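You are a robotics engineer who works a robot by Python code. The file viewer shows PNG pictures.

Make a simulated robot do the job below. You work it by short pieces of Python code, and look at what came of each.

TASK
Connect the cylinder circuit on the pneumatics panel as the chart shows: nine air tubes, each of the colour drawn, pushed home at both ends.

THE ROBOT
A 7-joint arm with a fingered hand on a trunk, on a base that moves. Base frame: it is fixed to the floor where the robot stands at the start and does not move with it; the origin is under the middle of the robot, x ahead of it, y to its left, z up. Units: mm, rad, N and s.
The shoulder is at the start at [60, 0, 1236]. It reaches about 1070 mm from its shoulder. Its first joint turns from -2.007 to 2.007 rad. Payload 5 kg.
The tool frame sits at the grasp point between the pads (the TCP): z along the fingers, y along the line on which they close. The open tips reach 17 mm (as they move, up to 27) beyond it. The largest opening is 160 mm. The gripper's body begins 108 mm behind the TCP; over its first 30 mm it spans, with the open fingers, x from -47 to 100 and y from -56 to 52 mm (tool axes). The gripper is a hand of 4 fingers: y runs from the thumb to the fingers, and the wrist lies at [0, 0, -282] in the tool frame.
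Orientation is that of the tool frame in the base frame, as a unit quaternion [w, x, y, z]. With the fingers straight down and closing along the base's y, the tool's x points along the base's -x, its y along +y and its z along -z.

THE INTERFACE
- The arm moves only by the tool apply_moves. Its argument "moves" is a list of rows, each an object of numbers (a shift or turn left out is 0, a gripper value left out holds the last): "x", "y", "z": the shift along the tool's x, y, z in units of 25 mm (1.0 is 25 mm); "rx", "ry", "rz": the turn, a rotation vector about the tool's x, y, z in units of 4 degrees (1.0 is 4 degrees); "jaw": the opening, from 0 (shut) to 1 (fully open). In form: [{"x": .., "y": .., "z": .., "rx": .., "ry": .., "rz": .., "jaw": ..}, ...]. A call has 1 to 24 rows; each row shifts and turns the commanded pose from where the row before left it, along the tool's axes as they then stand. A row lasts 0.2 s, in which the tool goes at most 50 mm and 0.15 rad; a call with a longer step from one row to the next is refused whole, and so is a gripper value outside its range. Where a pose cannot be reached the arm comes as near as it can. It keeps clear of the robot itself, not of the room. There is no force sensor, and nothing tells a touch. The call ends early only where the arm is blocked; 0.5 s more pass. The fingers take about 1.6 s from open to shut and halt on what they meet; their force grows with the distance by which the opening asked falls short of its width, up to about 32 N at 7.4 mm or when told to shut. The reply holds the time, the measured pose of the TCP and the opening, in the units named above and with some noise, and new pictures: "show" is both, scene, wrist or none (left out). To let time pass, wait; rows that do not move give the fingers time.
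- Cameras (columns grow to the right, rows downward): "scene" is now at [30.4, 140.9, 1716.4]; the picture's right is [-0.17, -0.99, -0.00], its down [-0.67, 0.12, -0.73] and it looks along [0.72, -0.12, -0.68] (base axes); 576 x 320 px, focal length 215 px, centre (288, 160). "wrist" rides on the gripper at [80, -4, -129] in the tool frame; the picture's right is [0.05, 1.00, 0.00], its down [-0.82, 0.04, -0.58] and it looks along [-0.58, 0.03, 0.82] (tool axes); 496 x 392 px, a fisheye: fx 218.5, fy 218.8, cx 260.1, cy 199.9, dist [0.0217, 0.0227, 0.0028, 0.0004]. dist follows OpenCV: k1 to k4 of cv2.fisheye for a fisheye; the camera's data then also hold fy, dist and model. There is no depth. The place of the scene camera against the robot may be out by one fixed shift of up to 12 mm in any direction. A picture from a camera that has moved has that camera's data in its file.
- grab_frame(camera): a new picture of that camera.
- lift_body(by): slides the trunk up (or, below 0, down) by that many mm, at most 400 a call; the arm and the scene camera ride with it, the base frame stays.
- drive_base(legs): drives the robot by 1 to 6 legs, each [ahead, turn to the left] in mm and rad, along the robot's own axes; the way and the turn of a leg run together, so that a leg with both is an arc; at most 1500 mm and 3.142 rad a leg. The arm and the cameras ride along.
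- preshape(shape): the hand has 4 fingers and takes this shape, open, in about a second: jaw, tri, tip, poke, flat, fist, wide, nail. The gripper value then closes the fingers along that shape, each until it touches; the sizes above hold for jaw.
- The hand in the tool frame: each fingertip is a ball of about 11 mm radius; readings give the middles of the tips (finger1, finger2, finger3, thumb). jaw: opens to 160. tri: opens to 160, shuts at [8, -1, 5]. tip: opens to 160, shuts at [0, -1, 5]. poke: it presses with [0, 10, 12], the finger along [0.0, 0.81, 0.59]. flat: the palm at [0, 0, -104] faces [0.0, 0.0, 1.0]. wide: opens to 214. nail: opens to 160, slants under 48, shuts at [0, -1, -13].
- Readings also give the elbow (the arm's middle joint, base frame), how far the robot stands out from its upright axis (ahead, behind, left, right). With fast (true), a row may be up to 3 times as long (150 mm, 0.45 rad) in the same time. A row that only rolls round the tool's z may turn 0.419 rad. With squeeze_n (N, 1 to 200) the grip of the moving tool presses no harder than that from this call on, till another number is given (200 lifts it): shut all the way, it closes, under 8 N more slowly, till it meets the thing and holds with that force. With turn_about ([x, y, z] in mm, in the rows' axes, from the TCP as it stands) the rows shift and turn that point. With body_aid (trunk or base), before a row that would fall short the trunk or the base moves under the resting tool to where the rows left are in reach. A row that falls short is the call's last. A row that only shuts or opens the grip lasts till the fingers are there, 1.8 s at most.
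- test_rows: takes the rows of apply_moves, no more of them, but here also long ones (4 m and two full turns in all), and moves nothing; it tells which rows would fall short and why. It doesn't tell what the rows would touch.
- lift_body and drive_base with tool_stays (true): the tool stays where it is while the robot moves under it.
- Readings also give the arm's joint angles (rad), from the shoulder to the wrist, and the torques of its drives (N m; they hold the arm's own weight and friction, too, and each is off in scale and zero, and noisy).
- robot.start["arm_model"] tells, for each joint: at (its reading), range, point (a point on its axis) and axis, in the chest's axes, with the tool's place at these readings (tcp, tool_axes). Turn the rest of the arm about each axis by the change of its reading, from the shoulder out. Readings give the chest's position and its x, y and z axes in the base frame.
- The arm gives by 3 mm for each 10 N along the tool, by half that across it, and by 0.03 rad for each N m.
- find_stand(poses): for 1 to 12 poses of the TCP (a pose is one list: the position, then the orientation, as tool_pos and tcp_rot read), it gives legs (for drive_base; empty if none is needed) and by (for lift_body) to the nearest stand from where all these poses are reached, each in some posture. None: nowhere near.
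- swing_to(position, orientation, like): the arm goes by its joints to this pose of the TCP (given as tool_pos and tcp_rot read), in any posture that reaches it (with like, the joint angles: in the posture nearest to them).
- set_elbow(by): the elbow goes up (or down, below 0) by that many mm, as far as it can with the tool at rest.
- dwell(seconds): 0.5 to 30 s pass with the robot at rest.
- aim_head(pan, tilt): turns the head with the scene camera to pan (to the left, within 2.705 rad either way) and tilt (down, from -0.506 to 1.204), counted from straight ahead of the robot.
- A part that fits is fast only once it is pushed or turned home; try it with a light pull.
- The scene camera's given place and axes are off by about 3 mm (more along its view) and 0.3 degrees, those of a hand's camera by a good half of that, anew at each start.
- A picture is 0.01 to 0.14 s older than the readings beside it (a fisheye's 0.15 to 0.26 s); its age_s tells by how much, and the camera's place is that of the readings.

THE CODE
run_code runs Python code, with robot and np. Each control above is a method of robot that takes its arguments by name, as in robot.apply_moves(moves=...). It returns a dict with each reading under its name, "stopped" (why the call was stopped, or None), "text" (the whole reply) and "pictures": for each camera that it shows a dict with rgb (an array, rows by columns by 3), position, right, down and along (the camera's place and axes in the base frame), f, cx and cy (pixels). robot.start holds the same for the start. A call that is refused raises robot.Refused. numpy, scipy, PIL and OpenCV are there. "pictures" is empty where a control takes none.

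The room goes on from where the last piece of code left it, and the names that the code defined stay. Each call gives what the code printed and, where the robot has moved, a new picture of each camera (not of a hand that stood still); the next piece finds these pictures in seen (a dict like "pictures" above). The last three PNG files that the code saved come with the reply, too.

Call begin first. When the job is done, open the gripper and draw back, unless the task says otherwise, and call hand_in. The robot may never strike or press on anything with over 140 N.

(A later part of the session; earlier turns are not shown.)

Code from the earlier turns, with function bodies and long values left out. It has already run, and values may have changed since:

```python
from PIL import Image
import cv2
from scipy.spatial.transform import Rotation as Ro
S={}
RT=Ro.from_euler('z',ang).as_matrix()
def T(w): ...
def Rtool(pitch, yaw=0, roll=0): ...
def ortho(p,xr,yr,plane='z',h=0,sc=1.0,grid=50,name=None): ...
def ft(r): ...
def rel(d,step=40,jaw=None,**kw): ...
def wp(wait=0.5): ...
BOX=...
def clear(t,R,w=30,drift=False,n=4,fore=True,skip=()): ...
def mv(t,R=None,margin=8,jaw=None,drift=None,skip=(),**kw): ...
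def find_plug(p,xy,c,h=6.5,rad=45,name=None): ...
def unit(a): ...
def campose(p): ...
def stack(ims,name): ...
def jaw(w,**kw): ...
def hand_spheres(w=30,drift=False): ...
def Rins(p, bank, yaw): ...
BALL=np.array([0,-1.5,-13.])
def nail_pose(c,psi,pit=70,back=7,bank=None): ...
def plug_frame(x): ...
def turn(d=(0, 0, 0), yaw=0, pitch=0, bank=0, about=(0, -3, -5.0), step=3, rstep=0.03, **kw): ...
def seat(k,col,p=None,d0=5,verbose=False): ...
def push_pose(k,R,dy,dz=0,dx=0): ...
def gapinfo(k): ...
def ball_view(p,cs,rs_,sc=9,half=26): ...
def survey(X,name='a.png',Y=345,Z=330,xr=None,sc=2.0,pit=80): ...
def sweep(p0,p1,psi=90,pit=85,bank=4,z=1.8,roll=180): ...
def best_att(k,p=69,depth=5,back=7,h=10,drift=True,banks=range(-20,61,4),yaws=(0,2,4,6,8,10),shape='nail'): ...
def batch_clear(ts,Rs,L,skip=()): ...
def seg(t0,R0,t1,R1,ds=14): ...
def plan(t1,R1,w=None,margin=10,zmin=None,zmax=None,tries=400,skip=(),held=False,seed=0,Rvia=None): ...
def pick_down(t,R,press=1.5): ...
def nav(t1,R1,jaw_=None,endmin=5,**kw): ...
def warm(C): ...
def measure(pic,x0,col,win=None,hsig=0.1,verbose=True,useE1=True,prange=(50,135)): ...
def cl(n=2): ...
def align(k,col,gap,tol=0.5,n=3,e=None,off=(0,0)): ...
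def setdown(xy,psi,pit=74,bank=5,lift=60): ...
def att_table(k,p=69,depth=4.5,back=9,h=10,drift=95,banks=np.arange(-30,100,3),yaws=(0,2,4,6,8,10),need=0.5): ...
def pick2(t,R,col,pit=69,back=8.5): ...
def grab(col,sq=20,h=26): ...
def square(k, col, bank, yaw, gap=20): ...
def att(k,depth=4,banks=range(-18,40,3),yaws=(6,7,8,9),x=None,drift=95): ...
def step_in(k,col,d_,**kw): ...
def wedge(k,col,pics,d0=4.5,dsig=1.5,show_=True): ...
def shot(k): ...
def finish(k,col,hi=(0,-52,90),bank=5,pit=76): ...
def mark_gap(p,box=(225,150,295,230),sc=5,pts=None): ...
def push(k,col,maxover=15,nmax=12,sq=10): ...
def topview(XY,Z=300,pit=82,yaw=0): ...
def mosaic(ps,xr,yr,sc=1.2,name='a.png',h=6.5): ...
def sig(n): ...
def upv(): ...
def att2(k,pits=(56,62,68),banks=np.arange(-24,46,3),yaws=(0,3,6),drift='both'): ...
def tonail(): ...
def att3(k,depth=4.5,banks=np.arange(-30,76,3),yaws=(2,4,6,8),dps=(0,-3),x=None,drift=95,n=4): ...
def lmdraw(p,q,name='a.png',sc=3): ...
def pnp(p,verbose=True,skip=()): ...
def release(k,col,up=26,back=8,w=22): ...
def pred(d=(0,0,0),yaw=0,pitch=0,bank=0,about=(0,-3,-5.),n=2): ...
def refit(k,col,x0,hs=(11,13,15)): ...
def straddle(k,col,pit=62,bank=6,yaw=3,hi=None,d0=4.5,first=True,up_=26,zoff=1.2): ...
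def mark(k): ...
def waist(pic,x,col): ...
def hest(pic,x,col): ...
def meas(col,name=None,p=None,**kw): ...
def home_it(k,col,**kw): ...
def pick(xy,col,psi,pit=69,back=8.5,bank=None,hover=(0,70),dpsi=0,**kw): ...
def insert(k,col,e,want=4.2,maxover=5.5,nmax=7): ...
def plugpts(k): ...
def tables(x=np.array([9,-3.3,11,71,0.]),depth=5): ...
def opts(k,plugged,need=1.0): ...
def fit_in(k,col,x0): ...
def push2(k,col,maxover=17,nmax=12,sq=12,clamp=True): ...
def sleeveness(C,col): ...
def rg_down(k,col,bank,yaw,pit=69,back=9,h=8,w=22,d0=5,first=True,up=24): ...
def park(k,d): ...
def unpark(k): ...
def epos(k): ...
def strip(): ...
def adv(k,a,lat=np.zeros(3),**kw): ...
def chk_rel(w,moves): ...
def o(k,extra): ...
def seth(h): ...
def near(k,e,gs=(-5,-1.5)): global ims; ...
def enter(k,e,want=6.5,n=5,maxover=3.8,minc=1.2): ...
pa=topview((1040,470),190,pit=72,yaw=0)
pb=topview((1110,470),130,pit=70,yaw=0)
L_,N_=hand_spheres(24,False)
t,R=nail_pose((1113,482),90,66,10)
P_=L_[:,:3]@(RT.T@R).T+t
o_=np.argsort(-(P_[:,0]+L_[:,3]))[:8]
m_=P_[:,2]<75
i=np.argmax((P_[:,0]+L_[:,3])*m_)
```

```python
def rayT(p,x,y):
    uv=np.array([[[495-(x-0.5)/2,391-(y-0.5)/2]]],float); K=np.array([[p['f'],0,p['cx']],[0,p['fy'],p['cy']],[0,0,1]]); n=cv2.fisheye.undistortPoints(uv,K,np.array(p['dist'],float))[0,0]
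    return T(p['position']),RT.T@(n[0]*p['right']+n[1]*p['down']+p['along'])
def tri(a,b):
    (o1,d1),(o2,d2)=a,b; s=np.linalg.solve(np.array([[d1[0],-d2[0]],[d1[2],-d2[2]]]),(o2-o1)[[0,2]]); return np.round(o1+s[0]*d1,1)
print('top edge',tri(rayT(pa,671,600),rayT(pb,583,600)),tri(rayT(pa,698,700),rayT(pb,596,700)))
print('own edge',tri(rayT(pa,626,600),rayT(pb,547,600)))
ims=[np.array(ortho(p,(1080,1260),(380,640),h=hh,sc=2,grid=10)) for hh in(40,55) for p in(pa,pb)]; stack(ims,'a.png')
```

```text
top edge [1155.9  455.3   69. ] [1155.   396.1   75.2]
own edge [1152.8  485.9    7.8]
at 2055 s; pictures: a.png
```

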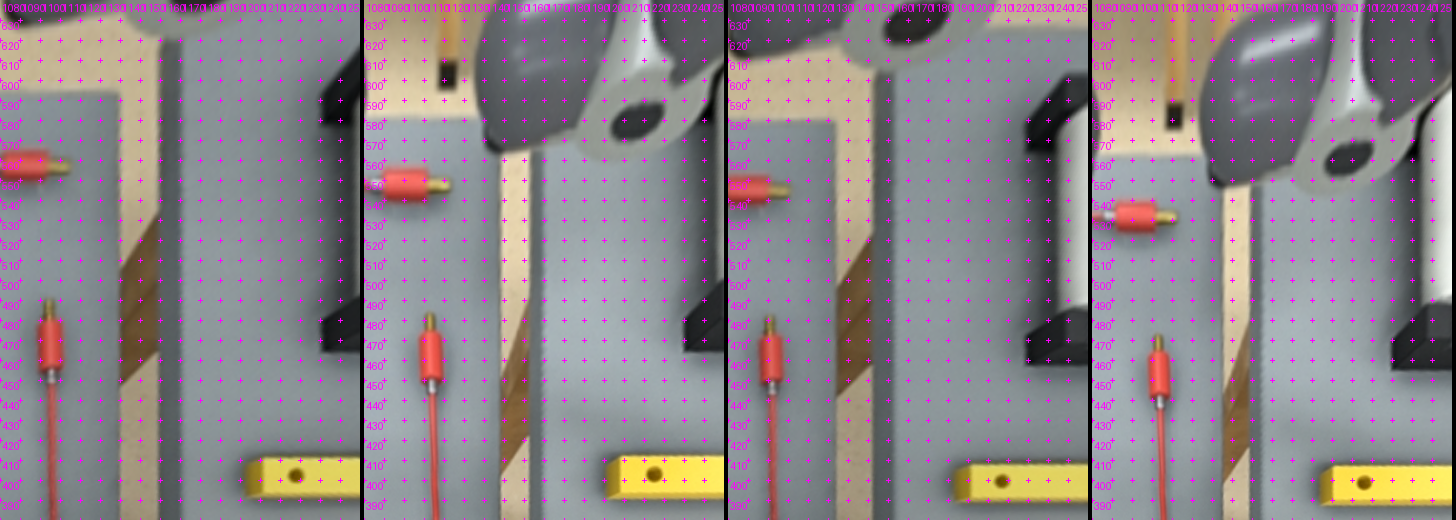

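```python
BOX['next']=(1156,2400,-60,645,0,76); BOX['next2']=(1190,2400,-60,645,0,135)
f=find_plug(pb,(1113,482),'r'); print(f)
for psi in(10,20,30):
  for pit in(52,58,64):
    for bank in(4,8):
        R=Ro.from_rotvec(RT@unit(psi)*np.radians(bank)).as_matrix()@Rtool(pit,psi-90,180); Rt=RT.T@R
        off=-Rt@BALL; off[2]=-min((Rt@[0,12,-12.])[2]-11.7,(Rt@[0,-15,-14.])[2]-13.3,(Rt@[0,-44,-16.])[2]-14)+1.8
        t=np.r_[1139,480,0]+off
        print(psi,pit,bank,[clear(t+[0,0,z],R,6,False,n=1,skip=('table',))[0][:2] for z in(0,30,60)],[c for c in clear(t,R,6,False,n=12) if c[2]=='table' and c[1] in('cam','f1')])
```

```text
{'c': array([1113.193,  482.869]), 'ang': np.float64(91.89896920855611), 'L': np.float64(29.857926155770627), 'D': np.float64(13.759017267428995)}
10 52 4 [(-2.7, 'th'), (-2.7, 'th'), (-2.7, 'th')] [(-3.2, 'f1', 'table')]
10 52 8 [(-2.7, 'th'), (-2.7, 'th'), (-2.7, 'th')] [(8.7, 'f1', 'table')]
10 58 4 [(-3.0, 'th'), (-3.0, 'th'), (-3.0, 'th')] [(-0.7, 'f1', 'table')]
10 58 8 [(-3.0, 'th'), (-3.0, 'th'), (-3.0, 'th')] [(11.2, 'f1', 'table')]
10 64 4 [(-3.3, 'th'), (-3.3, 'th'), (-3.3, 'th')] [(2.0, 'f1', 'table')]
10 64 8 [(-3.3, 'th'), (-3.3, 'th'), (-3.3, 'th')] [(13.8, 'f1', 'table')]
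20 52 4 [(-10.2, 'th'), (-10.2, 'th'), (-10.2, 'th')] [(-3.2, 'f1', 'table')]
20 52 8 [(-10.1, 'th'), (-10.1, 'th'), (-10.1, 'th')] [(8.7, 'f1', 'table')]
20 58 4 [(-10.4, 'th'), (-10.4, 'th'), (-10.4, 'th')] [(-0.7, 'f1', 'table')]
20 58 8 [(-10.4, 'th'), (-10.4, 'th'), (-10.4, 'th')] [(11.2, 'f1', 'table')]
20 64 4 [(-10.7, 'th'), (-10.7, 'th'), (-10.7, 'th')] [(2.0, 'f1', 'table')]
20 64 8 [(-10.6, 'th'), (-10.6, 'th'), (-10.6, 'th')] [(13.8, 'f1', 'table')]
30 52 4 [(-17.2, 'th'), (-17.2, 'th'), (-14.3, 'th')] [(-3.2, 'f1', 'table')]
30 52 8 [(-17.1, 'th'), (-17.1, 'th'), (-14.3, 'th')] [(8.7, 'f1', 'table')]
30 58 4 [(-17.4, 'th'), (-17.4, 'th'), (-14.3, 'th')] [(-0.7, 'f1', 'table')]
30 58 8 [(-17.3, 'th'), (-17.3, 'th'), (-14.3, 'th')] [(11.2, 'f1', 'table')]
30 64 4 [(-17.7, 'th'), (-17.7, 'th'), (-14.3, 'th')] [(2.0, 'f1', 'table')]
30 64 8 [(-18.6, 'th'), (-18.2, 'th'), (-14.3, 'th')] [(13.8, 'f1', 'table')]
at 2055 s; pictures: none, as the robot has not moved
```

```python
psi,pit,bank=10,60,9
R=Ro.from_rotvec(RT@unit(psi)*np.radians(bank)).as_matrix()@Rtool(pit,psi-90,180); Rt=RT.T@R
off=-Rt@BALL; off[2]=-min((Rt@[0,12,-12.])[2]-11.7,(Rt@[0,-15,-14.])[2]-13.3,(Rt@[0,-44,-16.])[2]-14)+1.8
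t0=np.r_[1127.5,482,0]+off; Rsw=R; print(t0,[clear(t0+[0,0,z],R,6,False,n=2,skip=('table',)) for z in(0,30,60)])
nav([1060,470,170],Rtool(68,-30,180),step=20); jaw(4)
nav(t0+[-12,0,110],R,step=15,rstep=0.08,skip=('table',)); p=wp(); print(np.round(campose(p)[0]-T(S['p']),1),S['r']['joint angles'],ft(S['r']))
f=find_plug(p,(1113,482),'r'); print(f)
ims=[np.array(ortho(p,(1080,1200),(380,640),h=hh,sc=2.5,grid=10)) for hh in(6.5,67)]; stack(ims,'a.png')
```

```text
[1133.338  486.322    8.997] [[(8.4, 'th', 'next'), (13.4, 'thtip', 'next')], [(8.4, 'th', 'next'), (13.4, 'thtip', 'next')], [(8.4, 'th', 'next'), (13.5, 'thtip', 'next')]]
[1.6 2.9 0.4] [-0.08, 1.37, -0.888, 0.951, 0.387, 0.829, -0.778] (2061.5, 3.8, [[30, 122, -13], [0, 11, -12], [-30, 125, -16], [-1, -15, -14]])
{'c': array([1114.549,  483.087]), 'ang': np.float64(90.64703970884251), 'L': np.float64(28.441719032668043), 'D': np.float64(16.84928728000115)}
at 2061 s; pictures: scene, wrist, a.png
```

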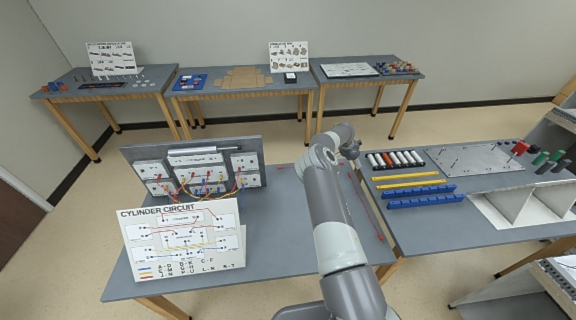

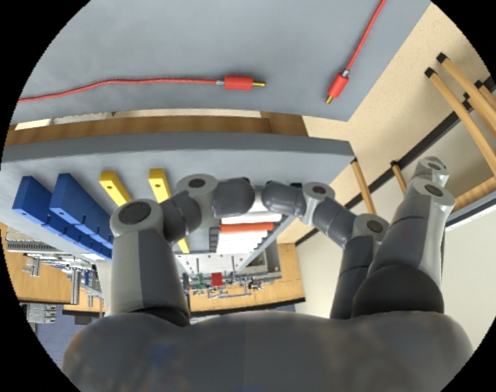

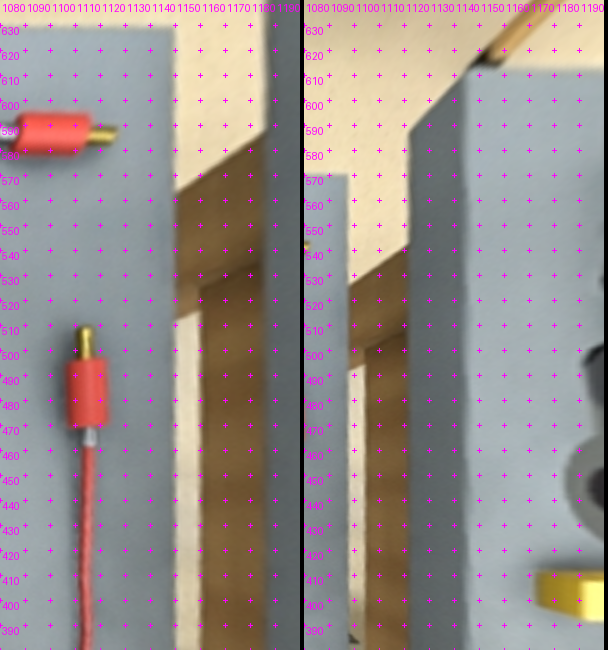

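```python
BOX['next']=(1159,2400,-60,645,0,60)
b=np.array([1.6,2.9,0.4]); t0=np.r_[1129.5,483,0]+off
mv(t0-b+[0,0,70],Rsw,skip=('table',),step=12); mv(t0-b+[0,0,18],Rsw,skip=('table',),step=8); p=wp(); cp,_=campose(p); print(np.round(cp-t0,1)); im1=p['rgb'][::-1,::-1]
rel(t0-cp,step=3); p=wp(); im2=p['rgb'][::-1,::-1]; print(np.round(campose(p)[0]-t0,1),S['r']['joint torques'])
Image.fromarray(np.hstack([im1,im2])).resize((1488,588)).save('a.png')
```

```text
[-2.9 -1.5 17.5]
[ 0.2  0.8 -0.2] [-3.64, -35.29, -8.41, -6.7, 0.05, -1.15, -0.06]
at 2067 s; pictures: scene, wrist, a.png
```

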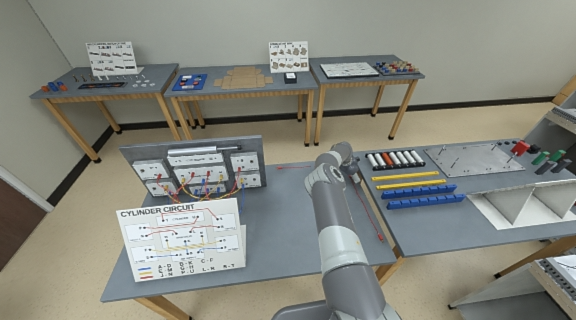

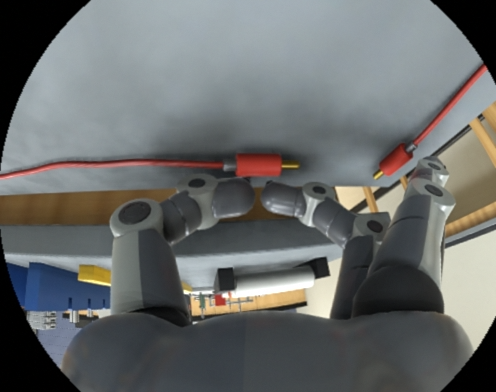

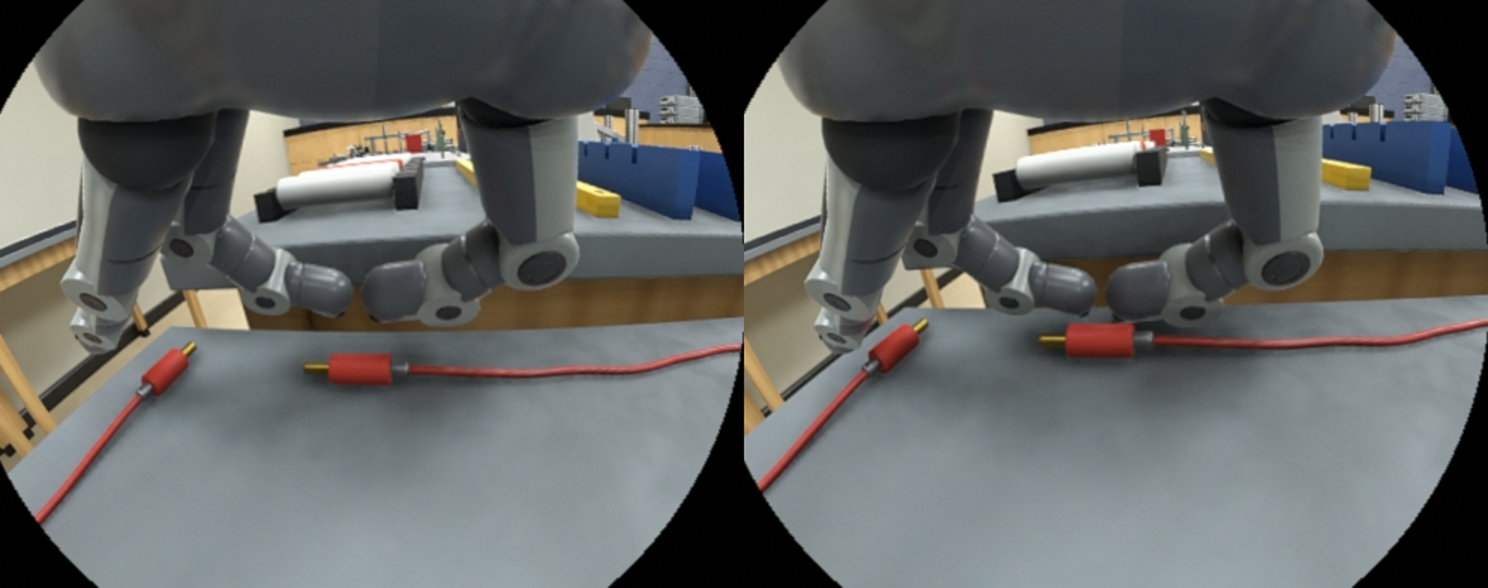

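```python
rel([-45,-6,0],step=5); p1=wp(); rel([-55,-14,0],step=5); p2=wp()
Image.fromarray(np.hstack([p1['rgb'][::-1,::-1],p2['rgb'][::-1,::-1]])).resize((1488,588)).save('a.png')
```

```text
at 2074 s; pictures: scene, wrist, a.png
```

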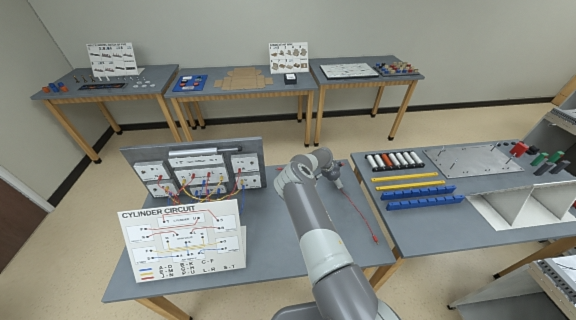

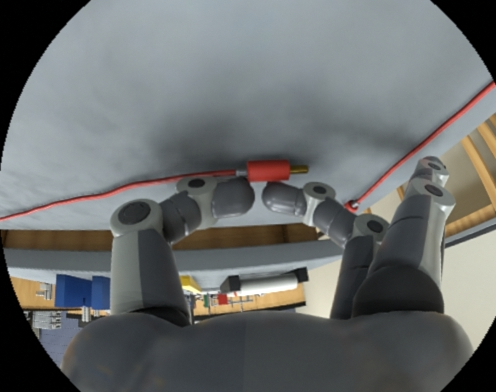

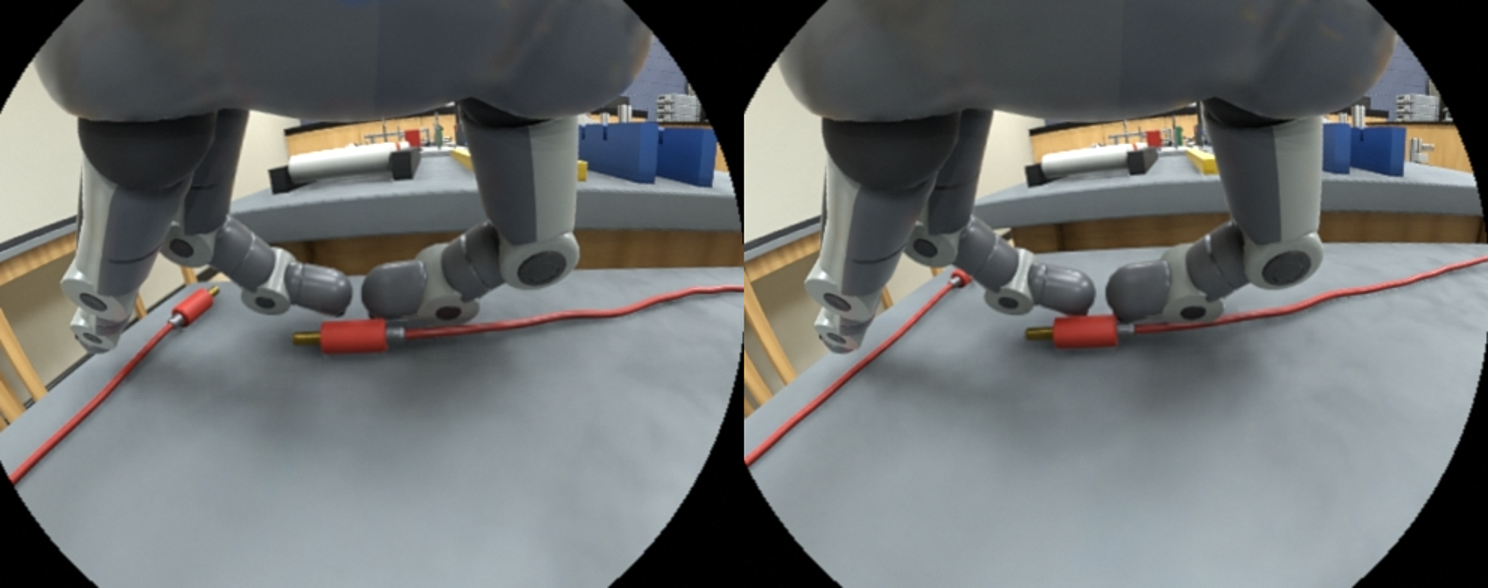

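```python
rel([5,0,0]); rel([0,0,60],step=20); jaw(24); nav([1011,460,110],Rtool(67,5,180),step=20); p=wp(); f=find_plug(p,(1011,466),'r'); print(f)
a=f['ang']%180; pick(f['c'],'r',a,pit=66,back=10); Image.fromarray(S['im']).save('b.png'); print(S['r']['joint angles'])
```

```text
{'c': array([1022.227,  474.25 ]), 'ang': np.float64(105.46804991255625), 'L': np.float64(30.27264079551629), 'D': np.float64(13.933881112071266)}
plug [1020.9  475. ] 107.0 31.1 13.6
clear [(45.6, 'th', 'next'), (64.7, 'palm', 'next')]
down [1.4 1.  1. ] [3.2 0.7 0.3] [-4.25, -31.38, 2.96, -7.8, 0.67, -0.12, 0.12]
plug in hand [ 8.2 -0.8  9.  65.2 -0.3] res [ 0.4 -2.7 -1.   1.1] w 7.1 21.1
plug in hand [10.9 -1.1  9.  65.1 -0.1] res [ 0.5 -2.6 -1.3  1.3] w 7.5 20.8
[0.588, 1.33, 0.302, 1.023, -0.033, 0.656, -2.642]
at 2089 s; pictures: scene, wrist, a.png, b.png
```

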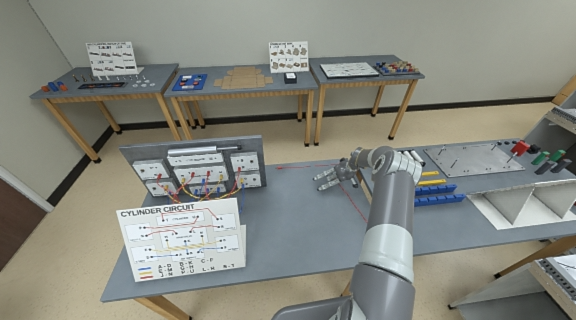

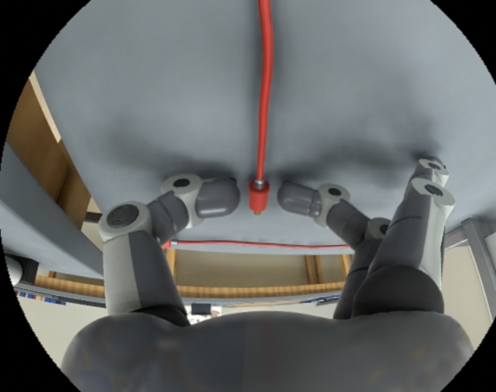

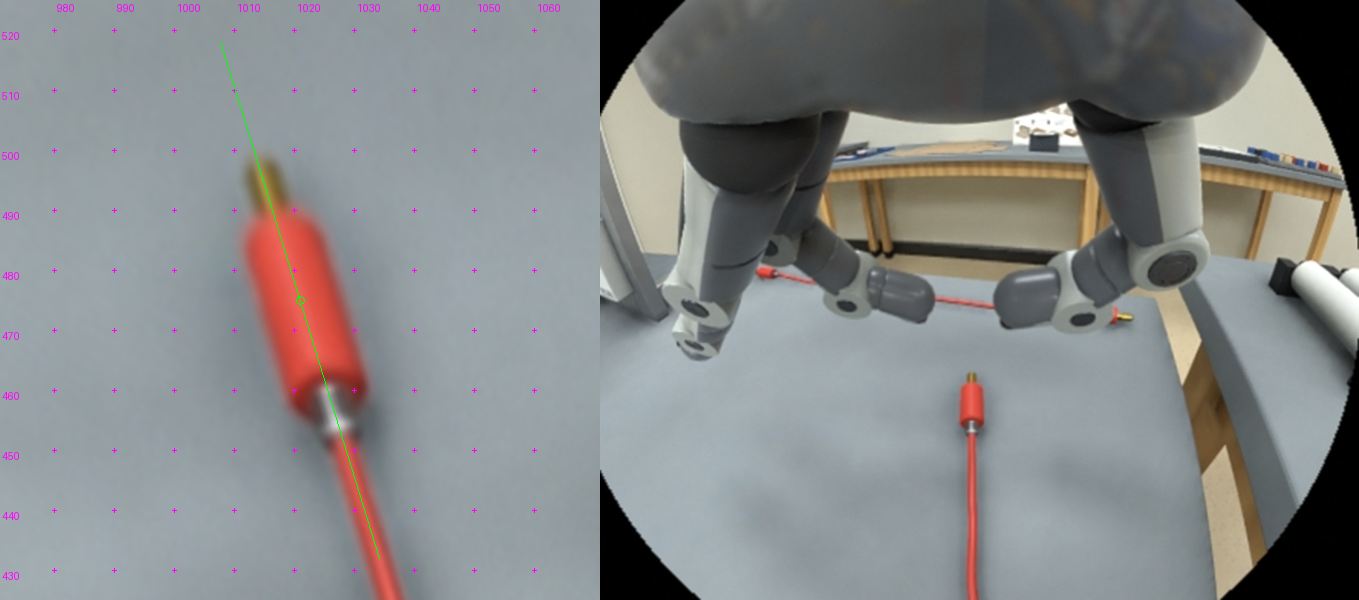

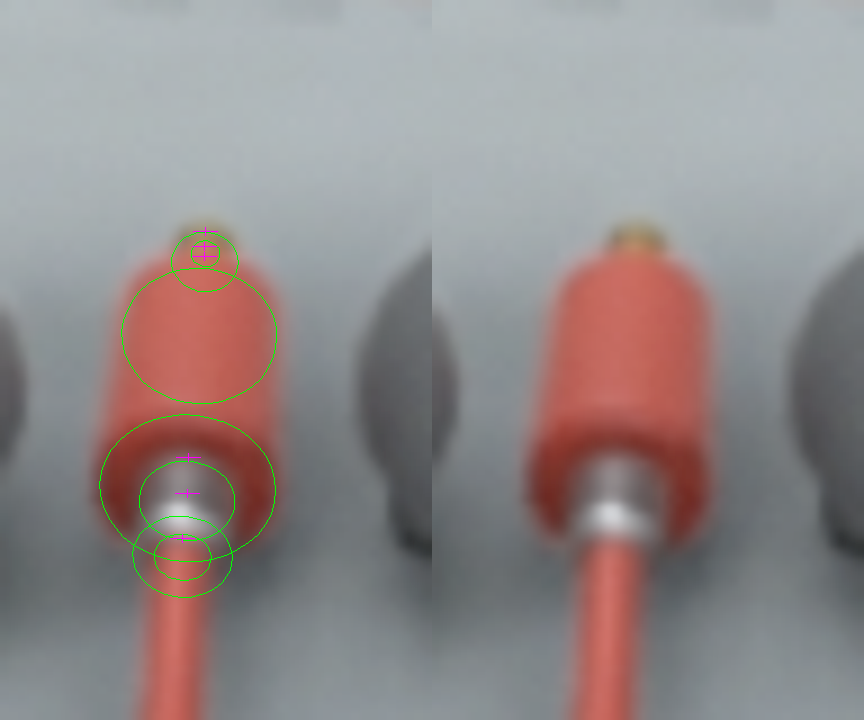

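```python
ty=RT.T@S['R'][:,1]; ty[2]=0; rel(ty*1.0,step=2)
im=grab('r',sq=24,h=30); S['x']=np.array([10,-3,10,67,0.]); im=meas('r',prange=(58,80)); Image.fromarray(im).save('b.png')
nav([930,420,130],Rtool(66,10,180),step=15,held=True); nav([760,370,200],Rtool(67,5,180),step=15,held=True); p1=wp()
nav([600,372,245],Rins(68,-8,5),step=12,held=True); p2=wp()
Image.fromarray(np.hstack([p1['rgb'][::-1,::-1],p2['rgb'][::-1,::-1]])).resize((1488,588)).save('a.png'); print(ft(S['r']),S['r']['joint angles'])
im=meas('r',prange=(58,82)); Image.fromarray(im).save('c.png')
```

```text
(2091.5, 7.4, [[30, 117, -8], [0, 12, -12], [-30, 114, -7], [0, -17, -14]])
(2093.9, 6.2, [[30, 109, -3], [0, 12, -11], [-30, 110, -4], [0, -17, -14]])
(2095.8, 5.0, [[30, 95, 4], [-1, 12, -11], [-30, 96, 3], [0, -17, -14]])
plug in hand [11.7 -3.6 10.  65.9 -0.1] res [ 0.4 -2.5 -0.5  0.6] w 7.0 20.7
waist 8.2 h 8.8 width 5.0
plug in hand [ 9.9 -3.7  8.8 65.4 -0.1] res [ 0.4 -2.2 -0.4  0.5] w 6.9 20.7
(2106.7, 4.7, [[30, 94, 4], [-1, 12, -11], [-30, 95, 4], [0, -17, -14]]) [-0.691, 0.677, -0.436, 1.635, -0.119, 0.642, -1.47]
waist 7.9 h 9.1 width 4.7
plug in hand [ 9.4 -3.7  9.1 67.3 -0.2] res [ 0.4 -2.5 -0.7  0.9] w 6.7 21.5
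at 2108 s; pictures: scene, wrist, b.png, a.png, c.png
```

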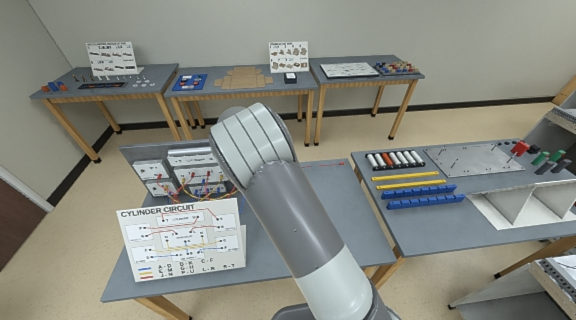

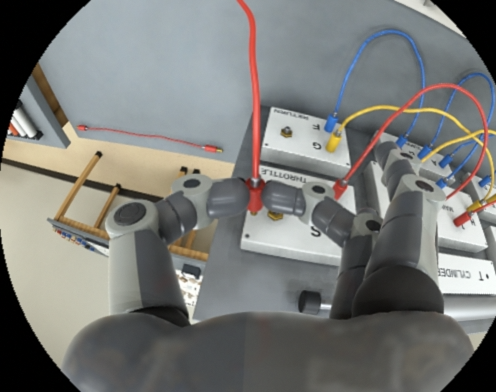

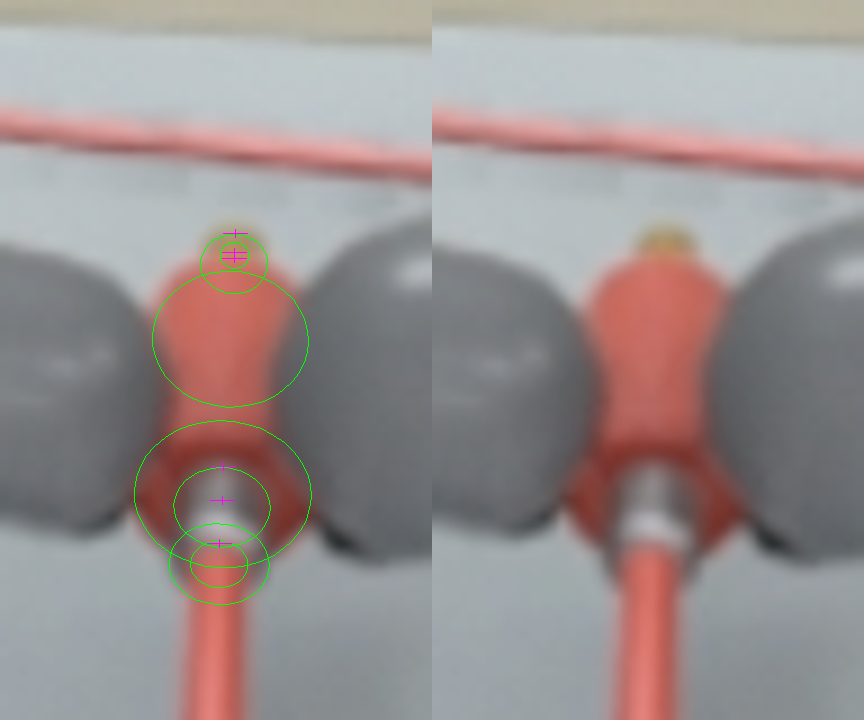

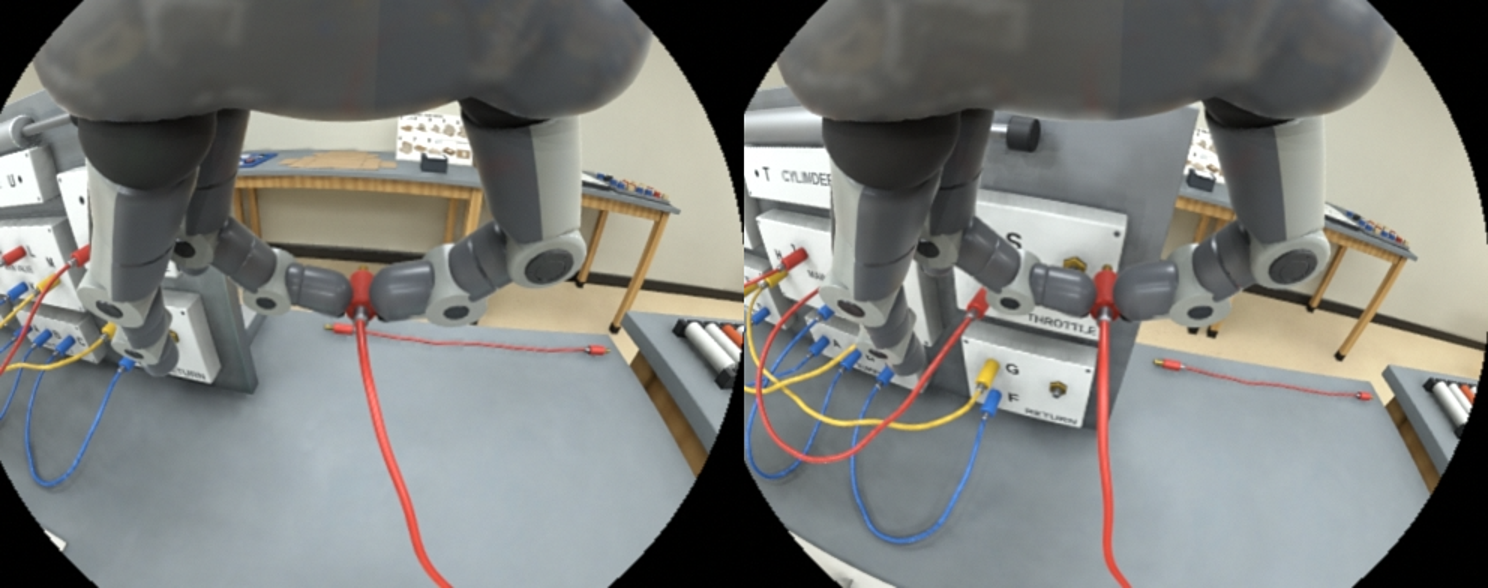

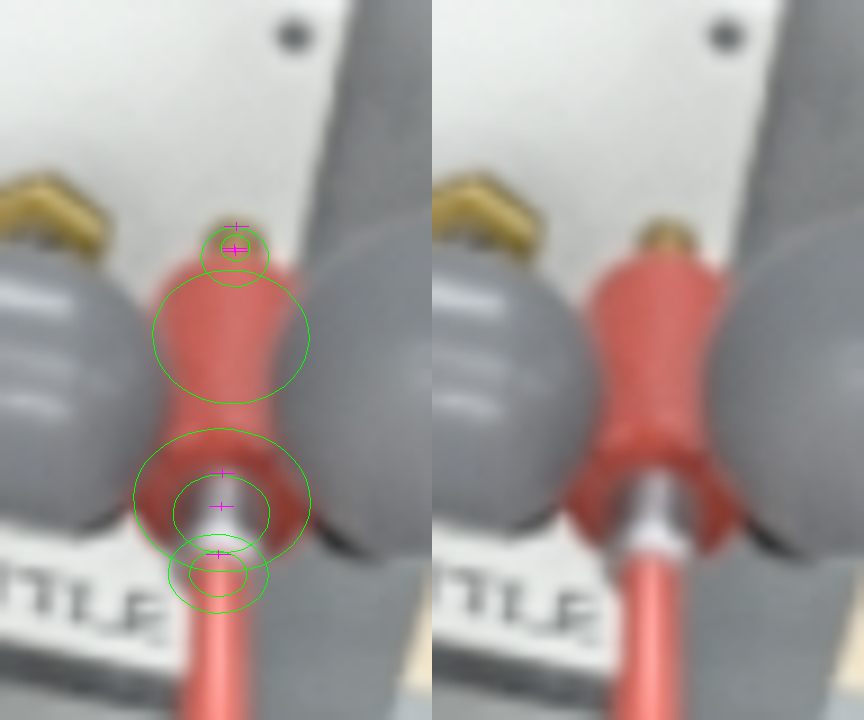

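```python
seth(11.2); att3('S',depth=6.5,banks=np.arange(-16,-4,1),yaws=(7,8,9),dps=(0,))
e,ax=square('S','r',-11,8+S['x'][4],gap=26); e,ax=align('S','r',16,e=e); im0=S['im'][:,:432]; print(hest(S['pic'],S['x'],'r'),S['r']['joint angles'],S['nlm'])
for d in(16,20,22,23.5): print(d,pred([0,d,0],n=3))
e=near('S',e); stack([im0]+ims,'a.png')
```

```text
S dp 0 yaw 7 [(-11, 2.0), (-10, 2.0), (-9, 2.0), (-12, 2.0)] [(2.0, 'f3', 'cyl'), (3.2, 'f3', 'main')]
S dp 0 yaw 8 [(-11, 3.6), (-10, 3.6), (-9, 3.4), (-12, 3.3)] [(3.6, 'f3', 'cyl'), (4.4, 'f3', 'main')]
S dp 0 yaw 9 [(-11, 5.2), (-10, 5.2), (-9, 4.7), (-12, 4.6)] [(5.2, 'f3', 'cyl'), (5.7, 'f3', 'main')]
  tip-port [ -0.37 -24.96   1.38] axis yaw,up [ 8.1 -0.3] (4.7, [[30, 94, 4], [-1, 12, -11], [-30, 95, 4], [0, -17, -14]]) [-4.68, -29.41, -5.6, -11.06, 0.11, -0.93, -0.08]
  tip-port [  0.69 -15.92  -0.53] axis yaw,up [ 8.  -0.3] (4.7, [[30, 94, 4], [-1, 12, -11], [-30, 95, 4], [0, -17, -14]]) [-4.73, -29.85, -5.82, -12.3, 0.14, -0.88, -0.08]
  tip-port [ -0.56 -15.77   0.43] axis yaw,up [ 7.9 -0.1] (4.7, [[30, 94, 4], [-1, 12, -11], [-30, 95, 4], [0, -17, -14]]) [-4.89, -29.98, -5.56, -12.5, 0.1, -0.88, -0.05]
  tip-port [  0.3  -15.97  -0.25] axis yaw,up [ 7.9 -0.2] (4.7, [[30, 94, 4], [-1, 12, -11], [-30, 95, 4], [0, -17, -14]]) [-3.97, -29.36, -5.64, -11.31, 0.12, -0.97, 0.06]
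x [11.9 -3.6 11.2 68.6 -0.2] [(24.3, 'f3', 'main'), (25.6, 'f3', 'cyl')]
waist 7.7 h 9.4 width 4.7
9.44 [-0.787, 0.819, -0.457, 1.428, -0.166, 0.771, -1.438] 8
16 [(9.4, 'f3', 'main'), (10.7, 'f3', 'cyl'), (20.2, 'th', 'thrR')]
20 [(6.0, 'f3', 'main'), (6.7, 'f3', 'cyl'), (16.2, 'th', 'thrR')]
22 [(4.5, 'f3', 'main'), (4.7, 'f3', 'cyl'), (14.2, 'th', 'thrR')]
23.5 [(3.2, 'f3', 'cyl'), (3.3, 'f3', 'main'), (12.7, 'th', 'thrR')]
[ 0.3 -4.8 -0.3]
[ 0.1 -1.3  0.3]
at 2122 s; pictures: scene, wrist, a.png
```

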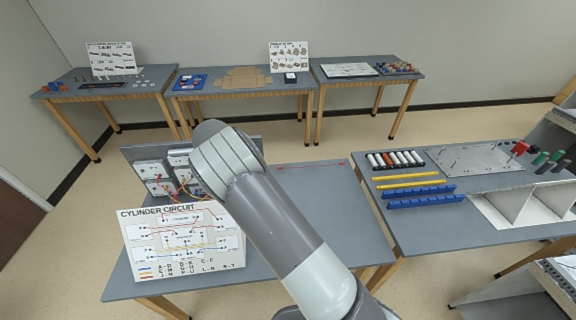

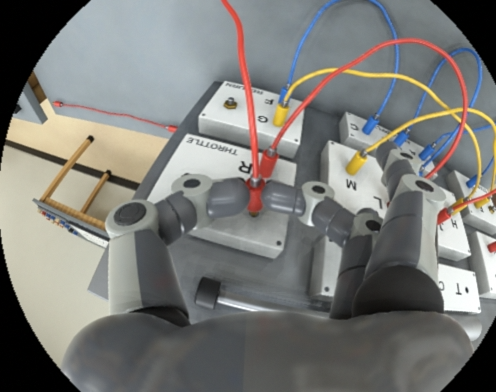

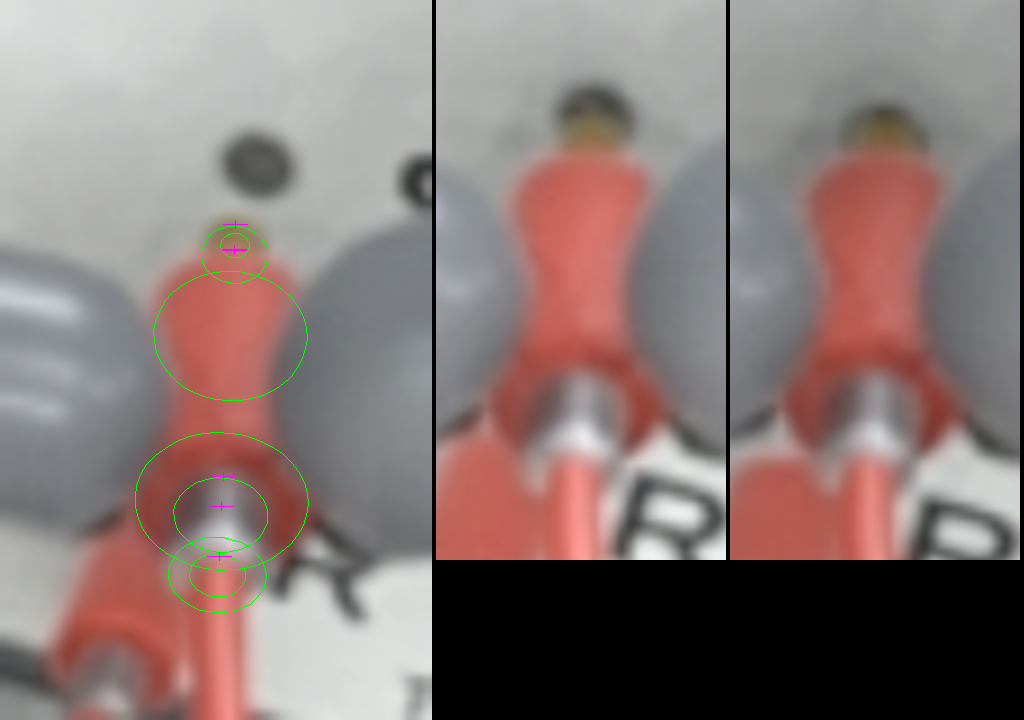

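```python
u=upv(); ty=RT.T@S['R'][:,1]; ty[1]=0; c,a,n=plug_frame(S['x']); ab=c+a*25; ims=[]
e=adv('S',1.7,0.6*(0.6*u-e)*[1,0,1],yaw=-0.7*u[2],pitch=0.7*u[0],about=ab); e=adv('S',1.8,0.5*(0.5*u-e)*[1,0,1]); e=adv('S',1.8,0.3*(0.3*u-e)*[1,0,1]); stack(ims,'a.png')
```

```text
[-0.8  0.8  0. ] ov -0.3 j6 -0.1 w 4.7 (8.3, 'f3', 'main')
[-0.3  2.2  0.5] ov 0.0 j6 -0.4 w 4.6 (7.3, 'f3', 'main')
[-0.6  2.8  0.1] ov 1.2 j6 -0.7 w 2.8 (6.7, 'f3', 'main')
at 2128 s; pictures: scene, wrist, a.png
```

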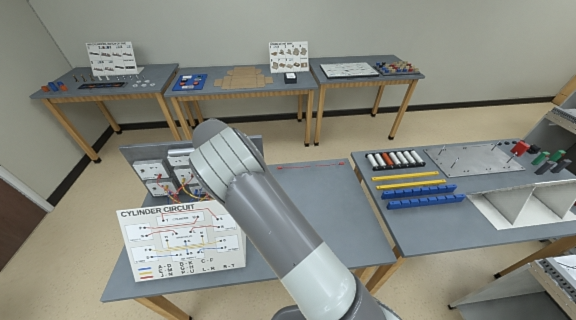

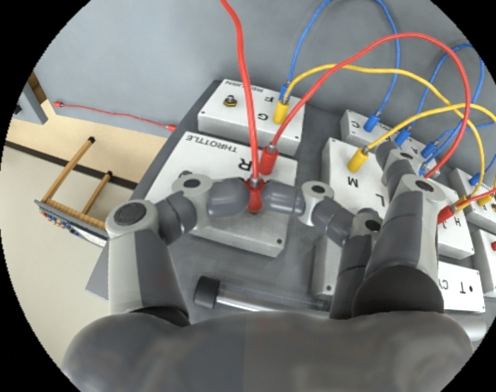

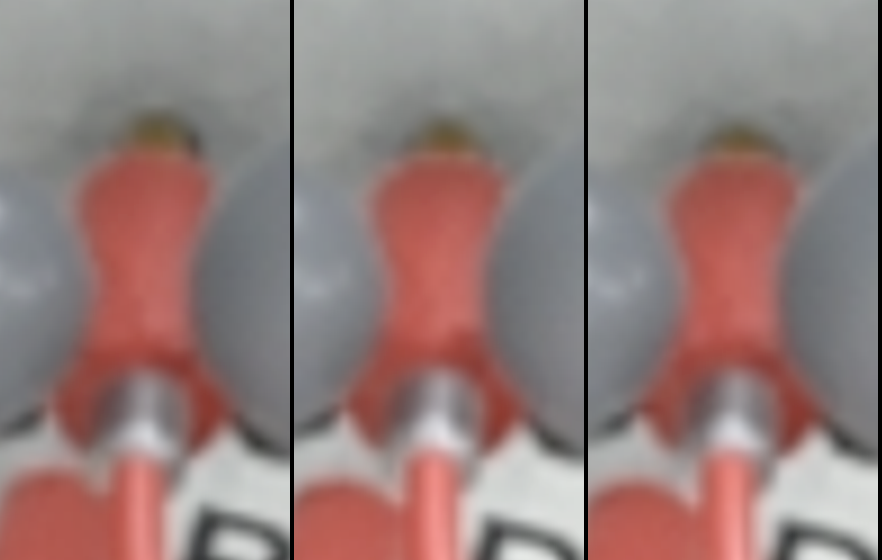

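```python
ims=[]
e=adv('S',1.6,ty*0.7,yaw=-0.6*u[2],pitch=0.6*u[0],about=ab)
for i in range(3):
    if S['over']>4 or e[1]>6.6 or cl(1)[0][0]<2: break
    e=adv('S',1.6,ty*0.3)
stack(ims,'a.png')
```

```text
[-0.4  4.1  0. ] ov 1.5 j6 -0.9 w 2.1 (4.6, 'f3', 'main')
[-0.5  5.  -0.1] ov 2.2 j6 -1.4 w 2.1 (3.8, 'f3', 'cyl')
[-0.8  5.8 -0. ] ov 3.0 j6 -2.0 w 2.1 (2.9, 'f3', 'cyl')
[-1.3  7.6  0.3] ov 2.9 j6 -1.9 w 2.1 (1.1, 'f3', 'cyl')
at 2133 s; pictures: scene, wrist, a.png
```

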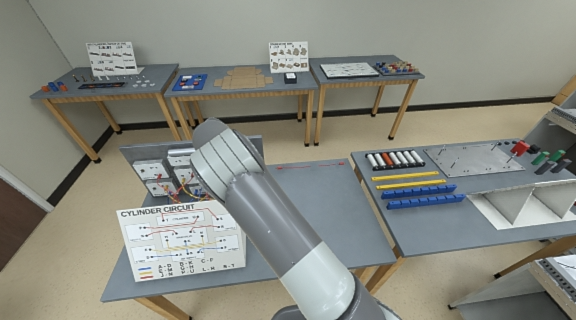

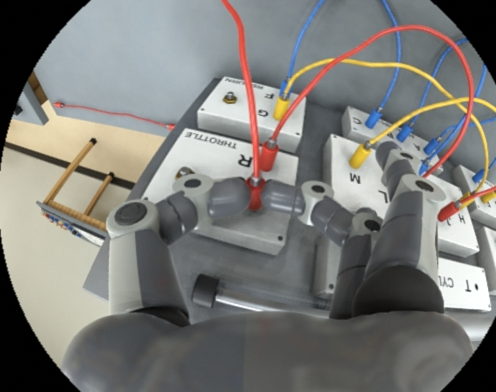

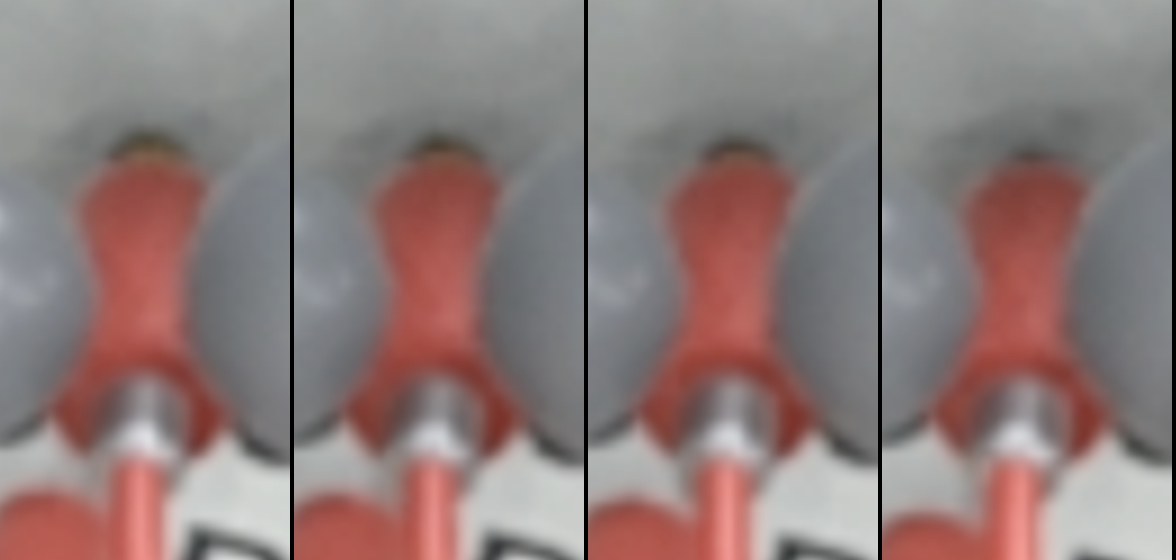

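```python
turn([0.5,-2.2,0],step=2); e=epos('S'); print(np.round(e,1),cl()); S['over']=0
cp,cR=campose(S['qq']); cs=[clear(cp,cR,12,dr,n=1,fore=False)[0] for dr in(102,110,118)]+[clear(cp+s*(u*26+[0,-8,0]),cR,16,False,n=1,fore=False)[0] for s in(0,0.3,0.6,1)]; print(cs)
assert min(c[0] for c in cs)>-0.5
ims=release('S','r',w=16); stack(ims,'a.png')
```

```text
[-1.2  7.7  0.4] [(1.2, 'f3', 'cyl'), (2.2, 'f3', 'main')]
[(3.4, 'f3', 'cyl'), (4.9, 'f3', 'cyl'), (6.2, 'f3', 'cyl'), (8.5, 'f3', 'cyl'), (11.0, 'f3', 'cyl'), (13.6, 'f3', 'cyl'), (17.0, 'f3', 'cyl')]
wedge S d,dx,dz [ 7.1  2.5 -2.6] misfit 0.16
at 2138 s; pictures: scene, wrist, a.png
```

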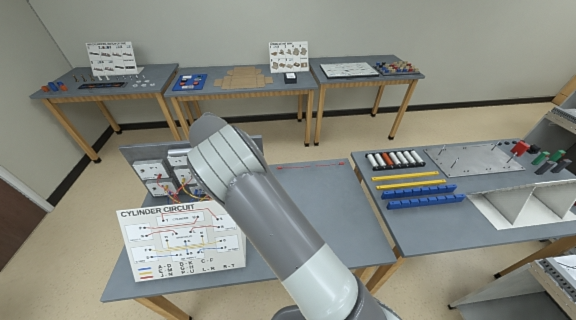

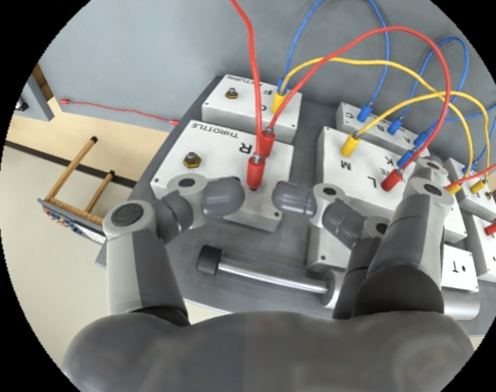

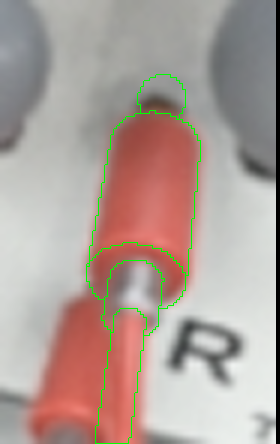

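```python
turn(upv()*25+[0,-20,0],step=8); park('S',7.1)
nav([660,330,320],Rtool(78,-25,180),step=20); p=topview((760,270),210,pit=78,yaw=-70); mosaic([p],(560,900),(80,420),sc=2)
```

```text
go err [ 0.159 -0.395  3.   ] 0.01
at 2144 s; pictures: scene, wrist, a.png
```

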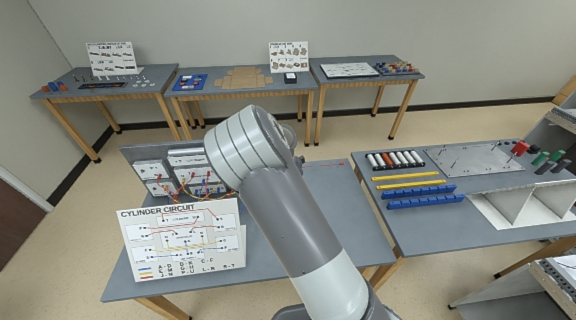

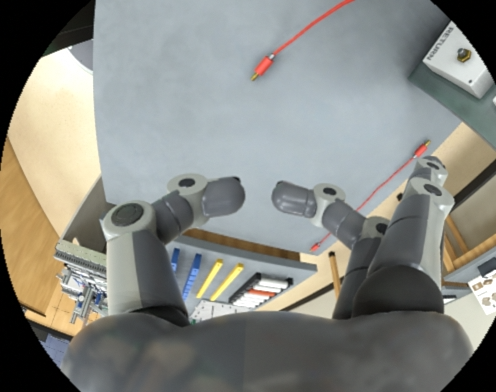

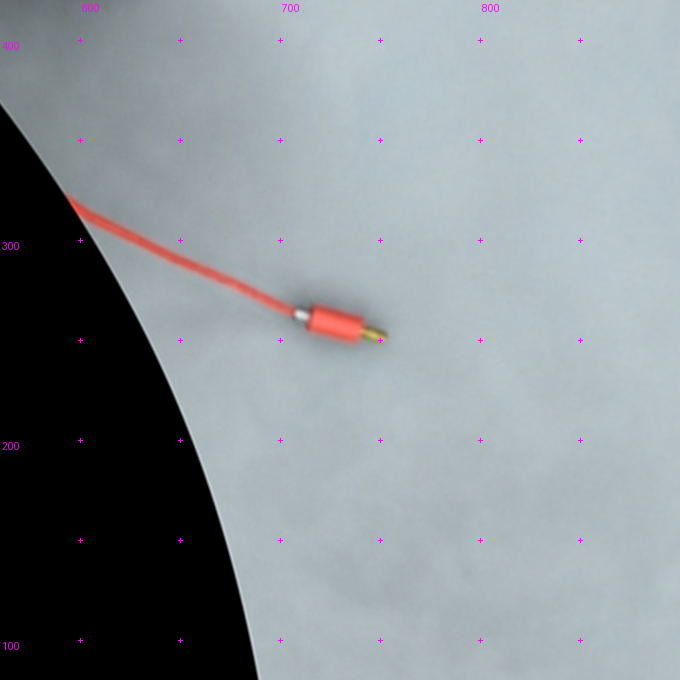

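```python
pick((727,258),'r',-15,pit=67,back=9.5,dpsi=6); Image.fromarray(S['im']).save('b.png'); print(S['r']['joint angles'])
```

```text
plug [730.7 259.3] -14.3 29.6 13.9
clear [(34.0, 'fore', 'chart'), (52.3, 'wrist', 'chart')]
down [-0.6 -0.1 -0.1] [-0.4 -1.8 -0.1] [-4.6, -25.86, -8.7, -5.11, 0.37, -0.77, -0.13]
plug in hand [ 9.  -1.7  9.  67.3 -7.1] res [ 0.3 -1.3  0.1  0.1] w 6.8 20.6
[-0.873, 1.264, -0.768, 1.635, 0.415, 0.785, -0.061]
at 2151 s; pictures: scene, wrist, a.png, b.png
```

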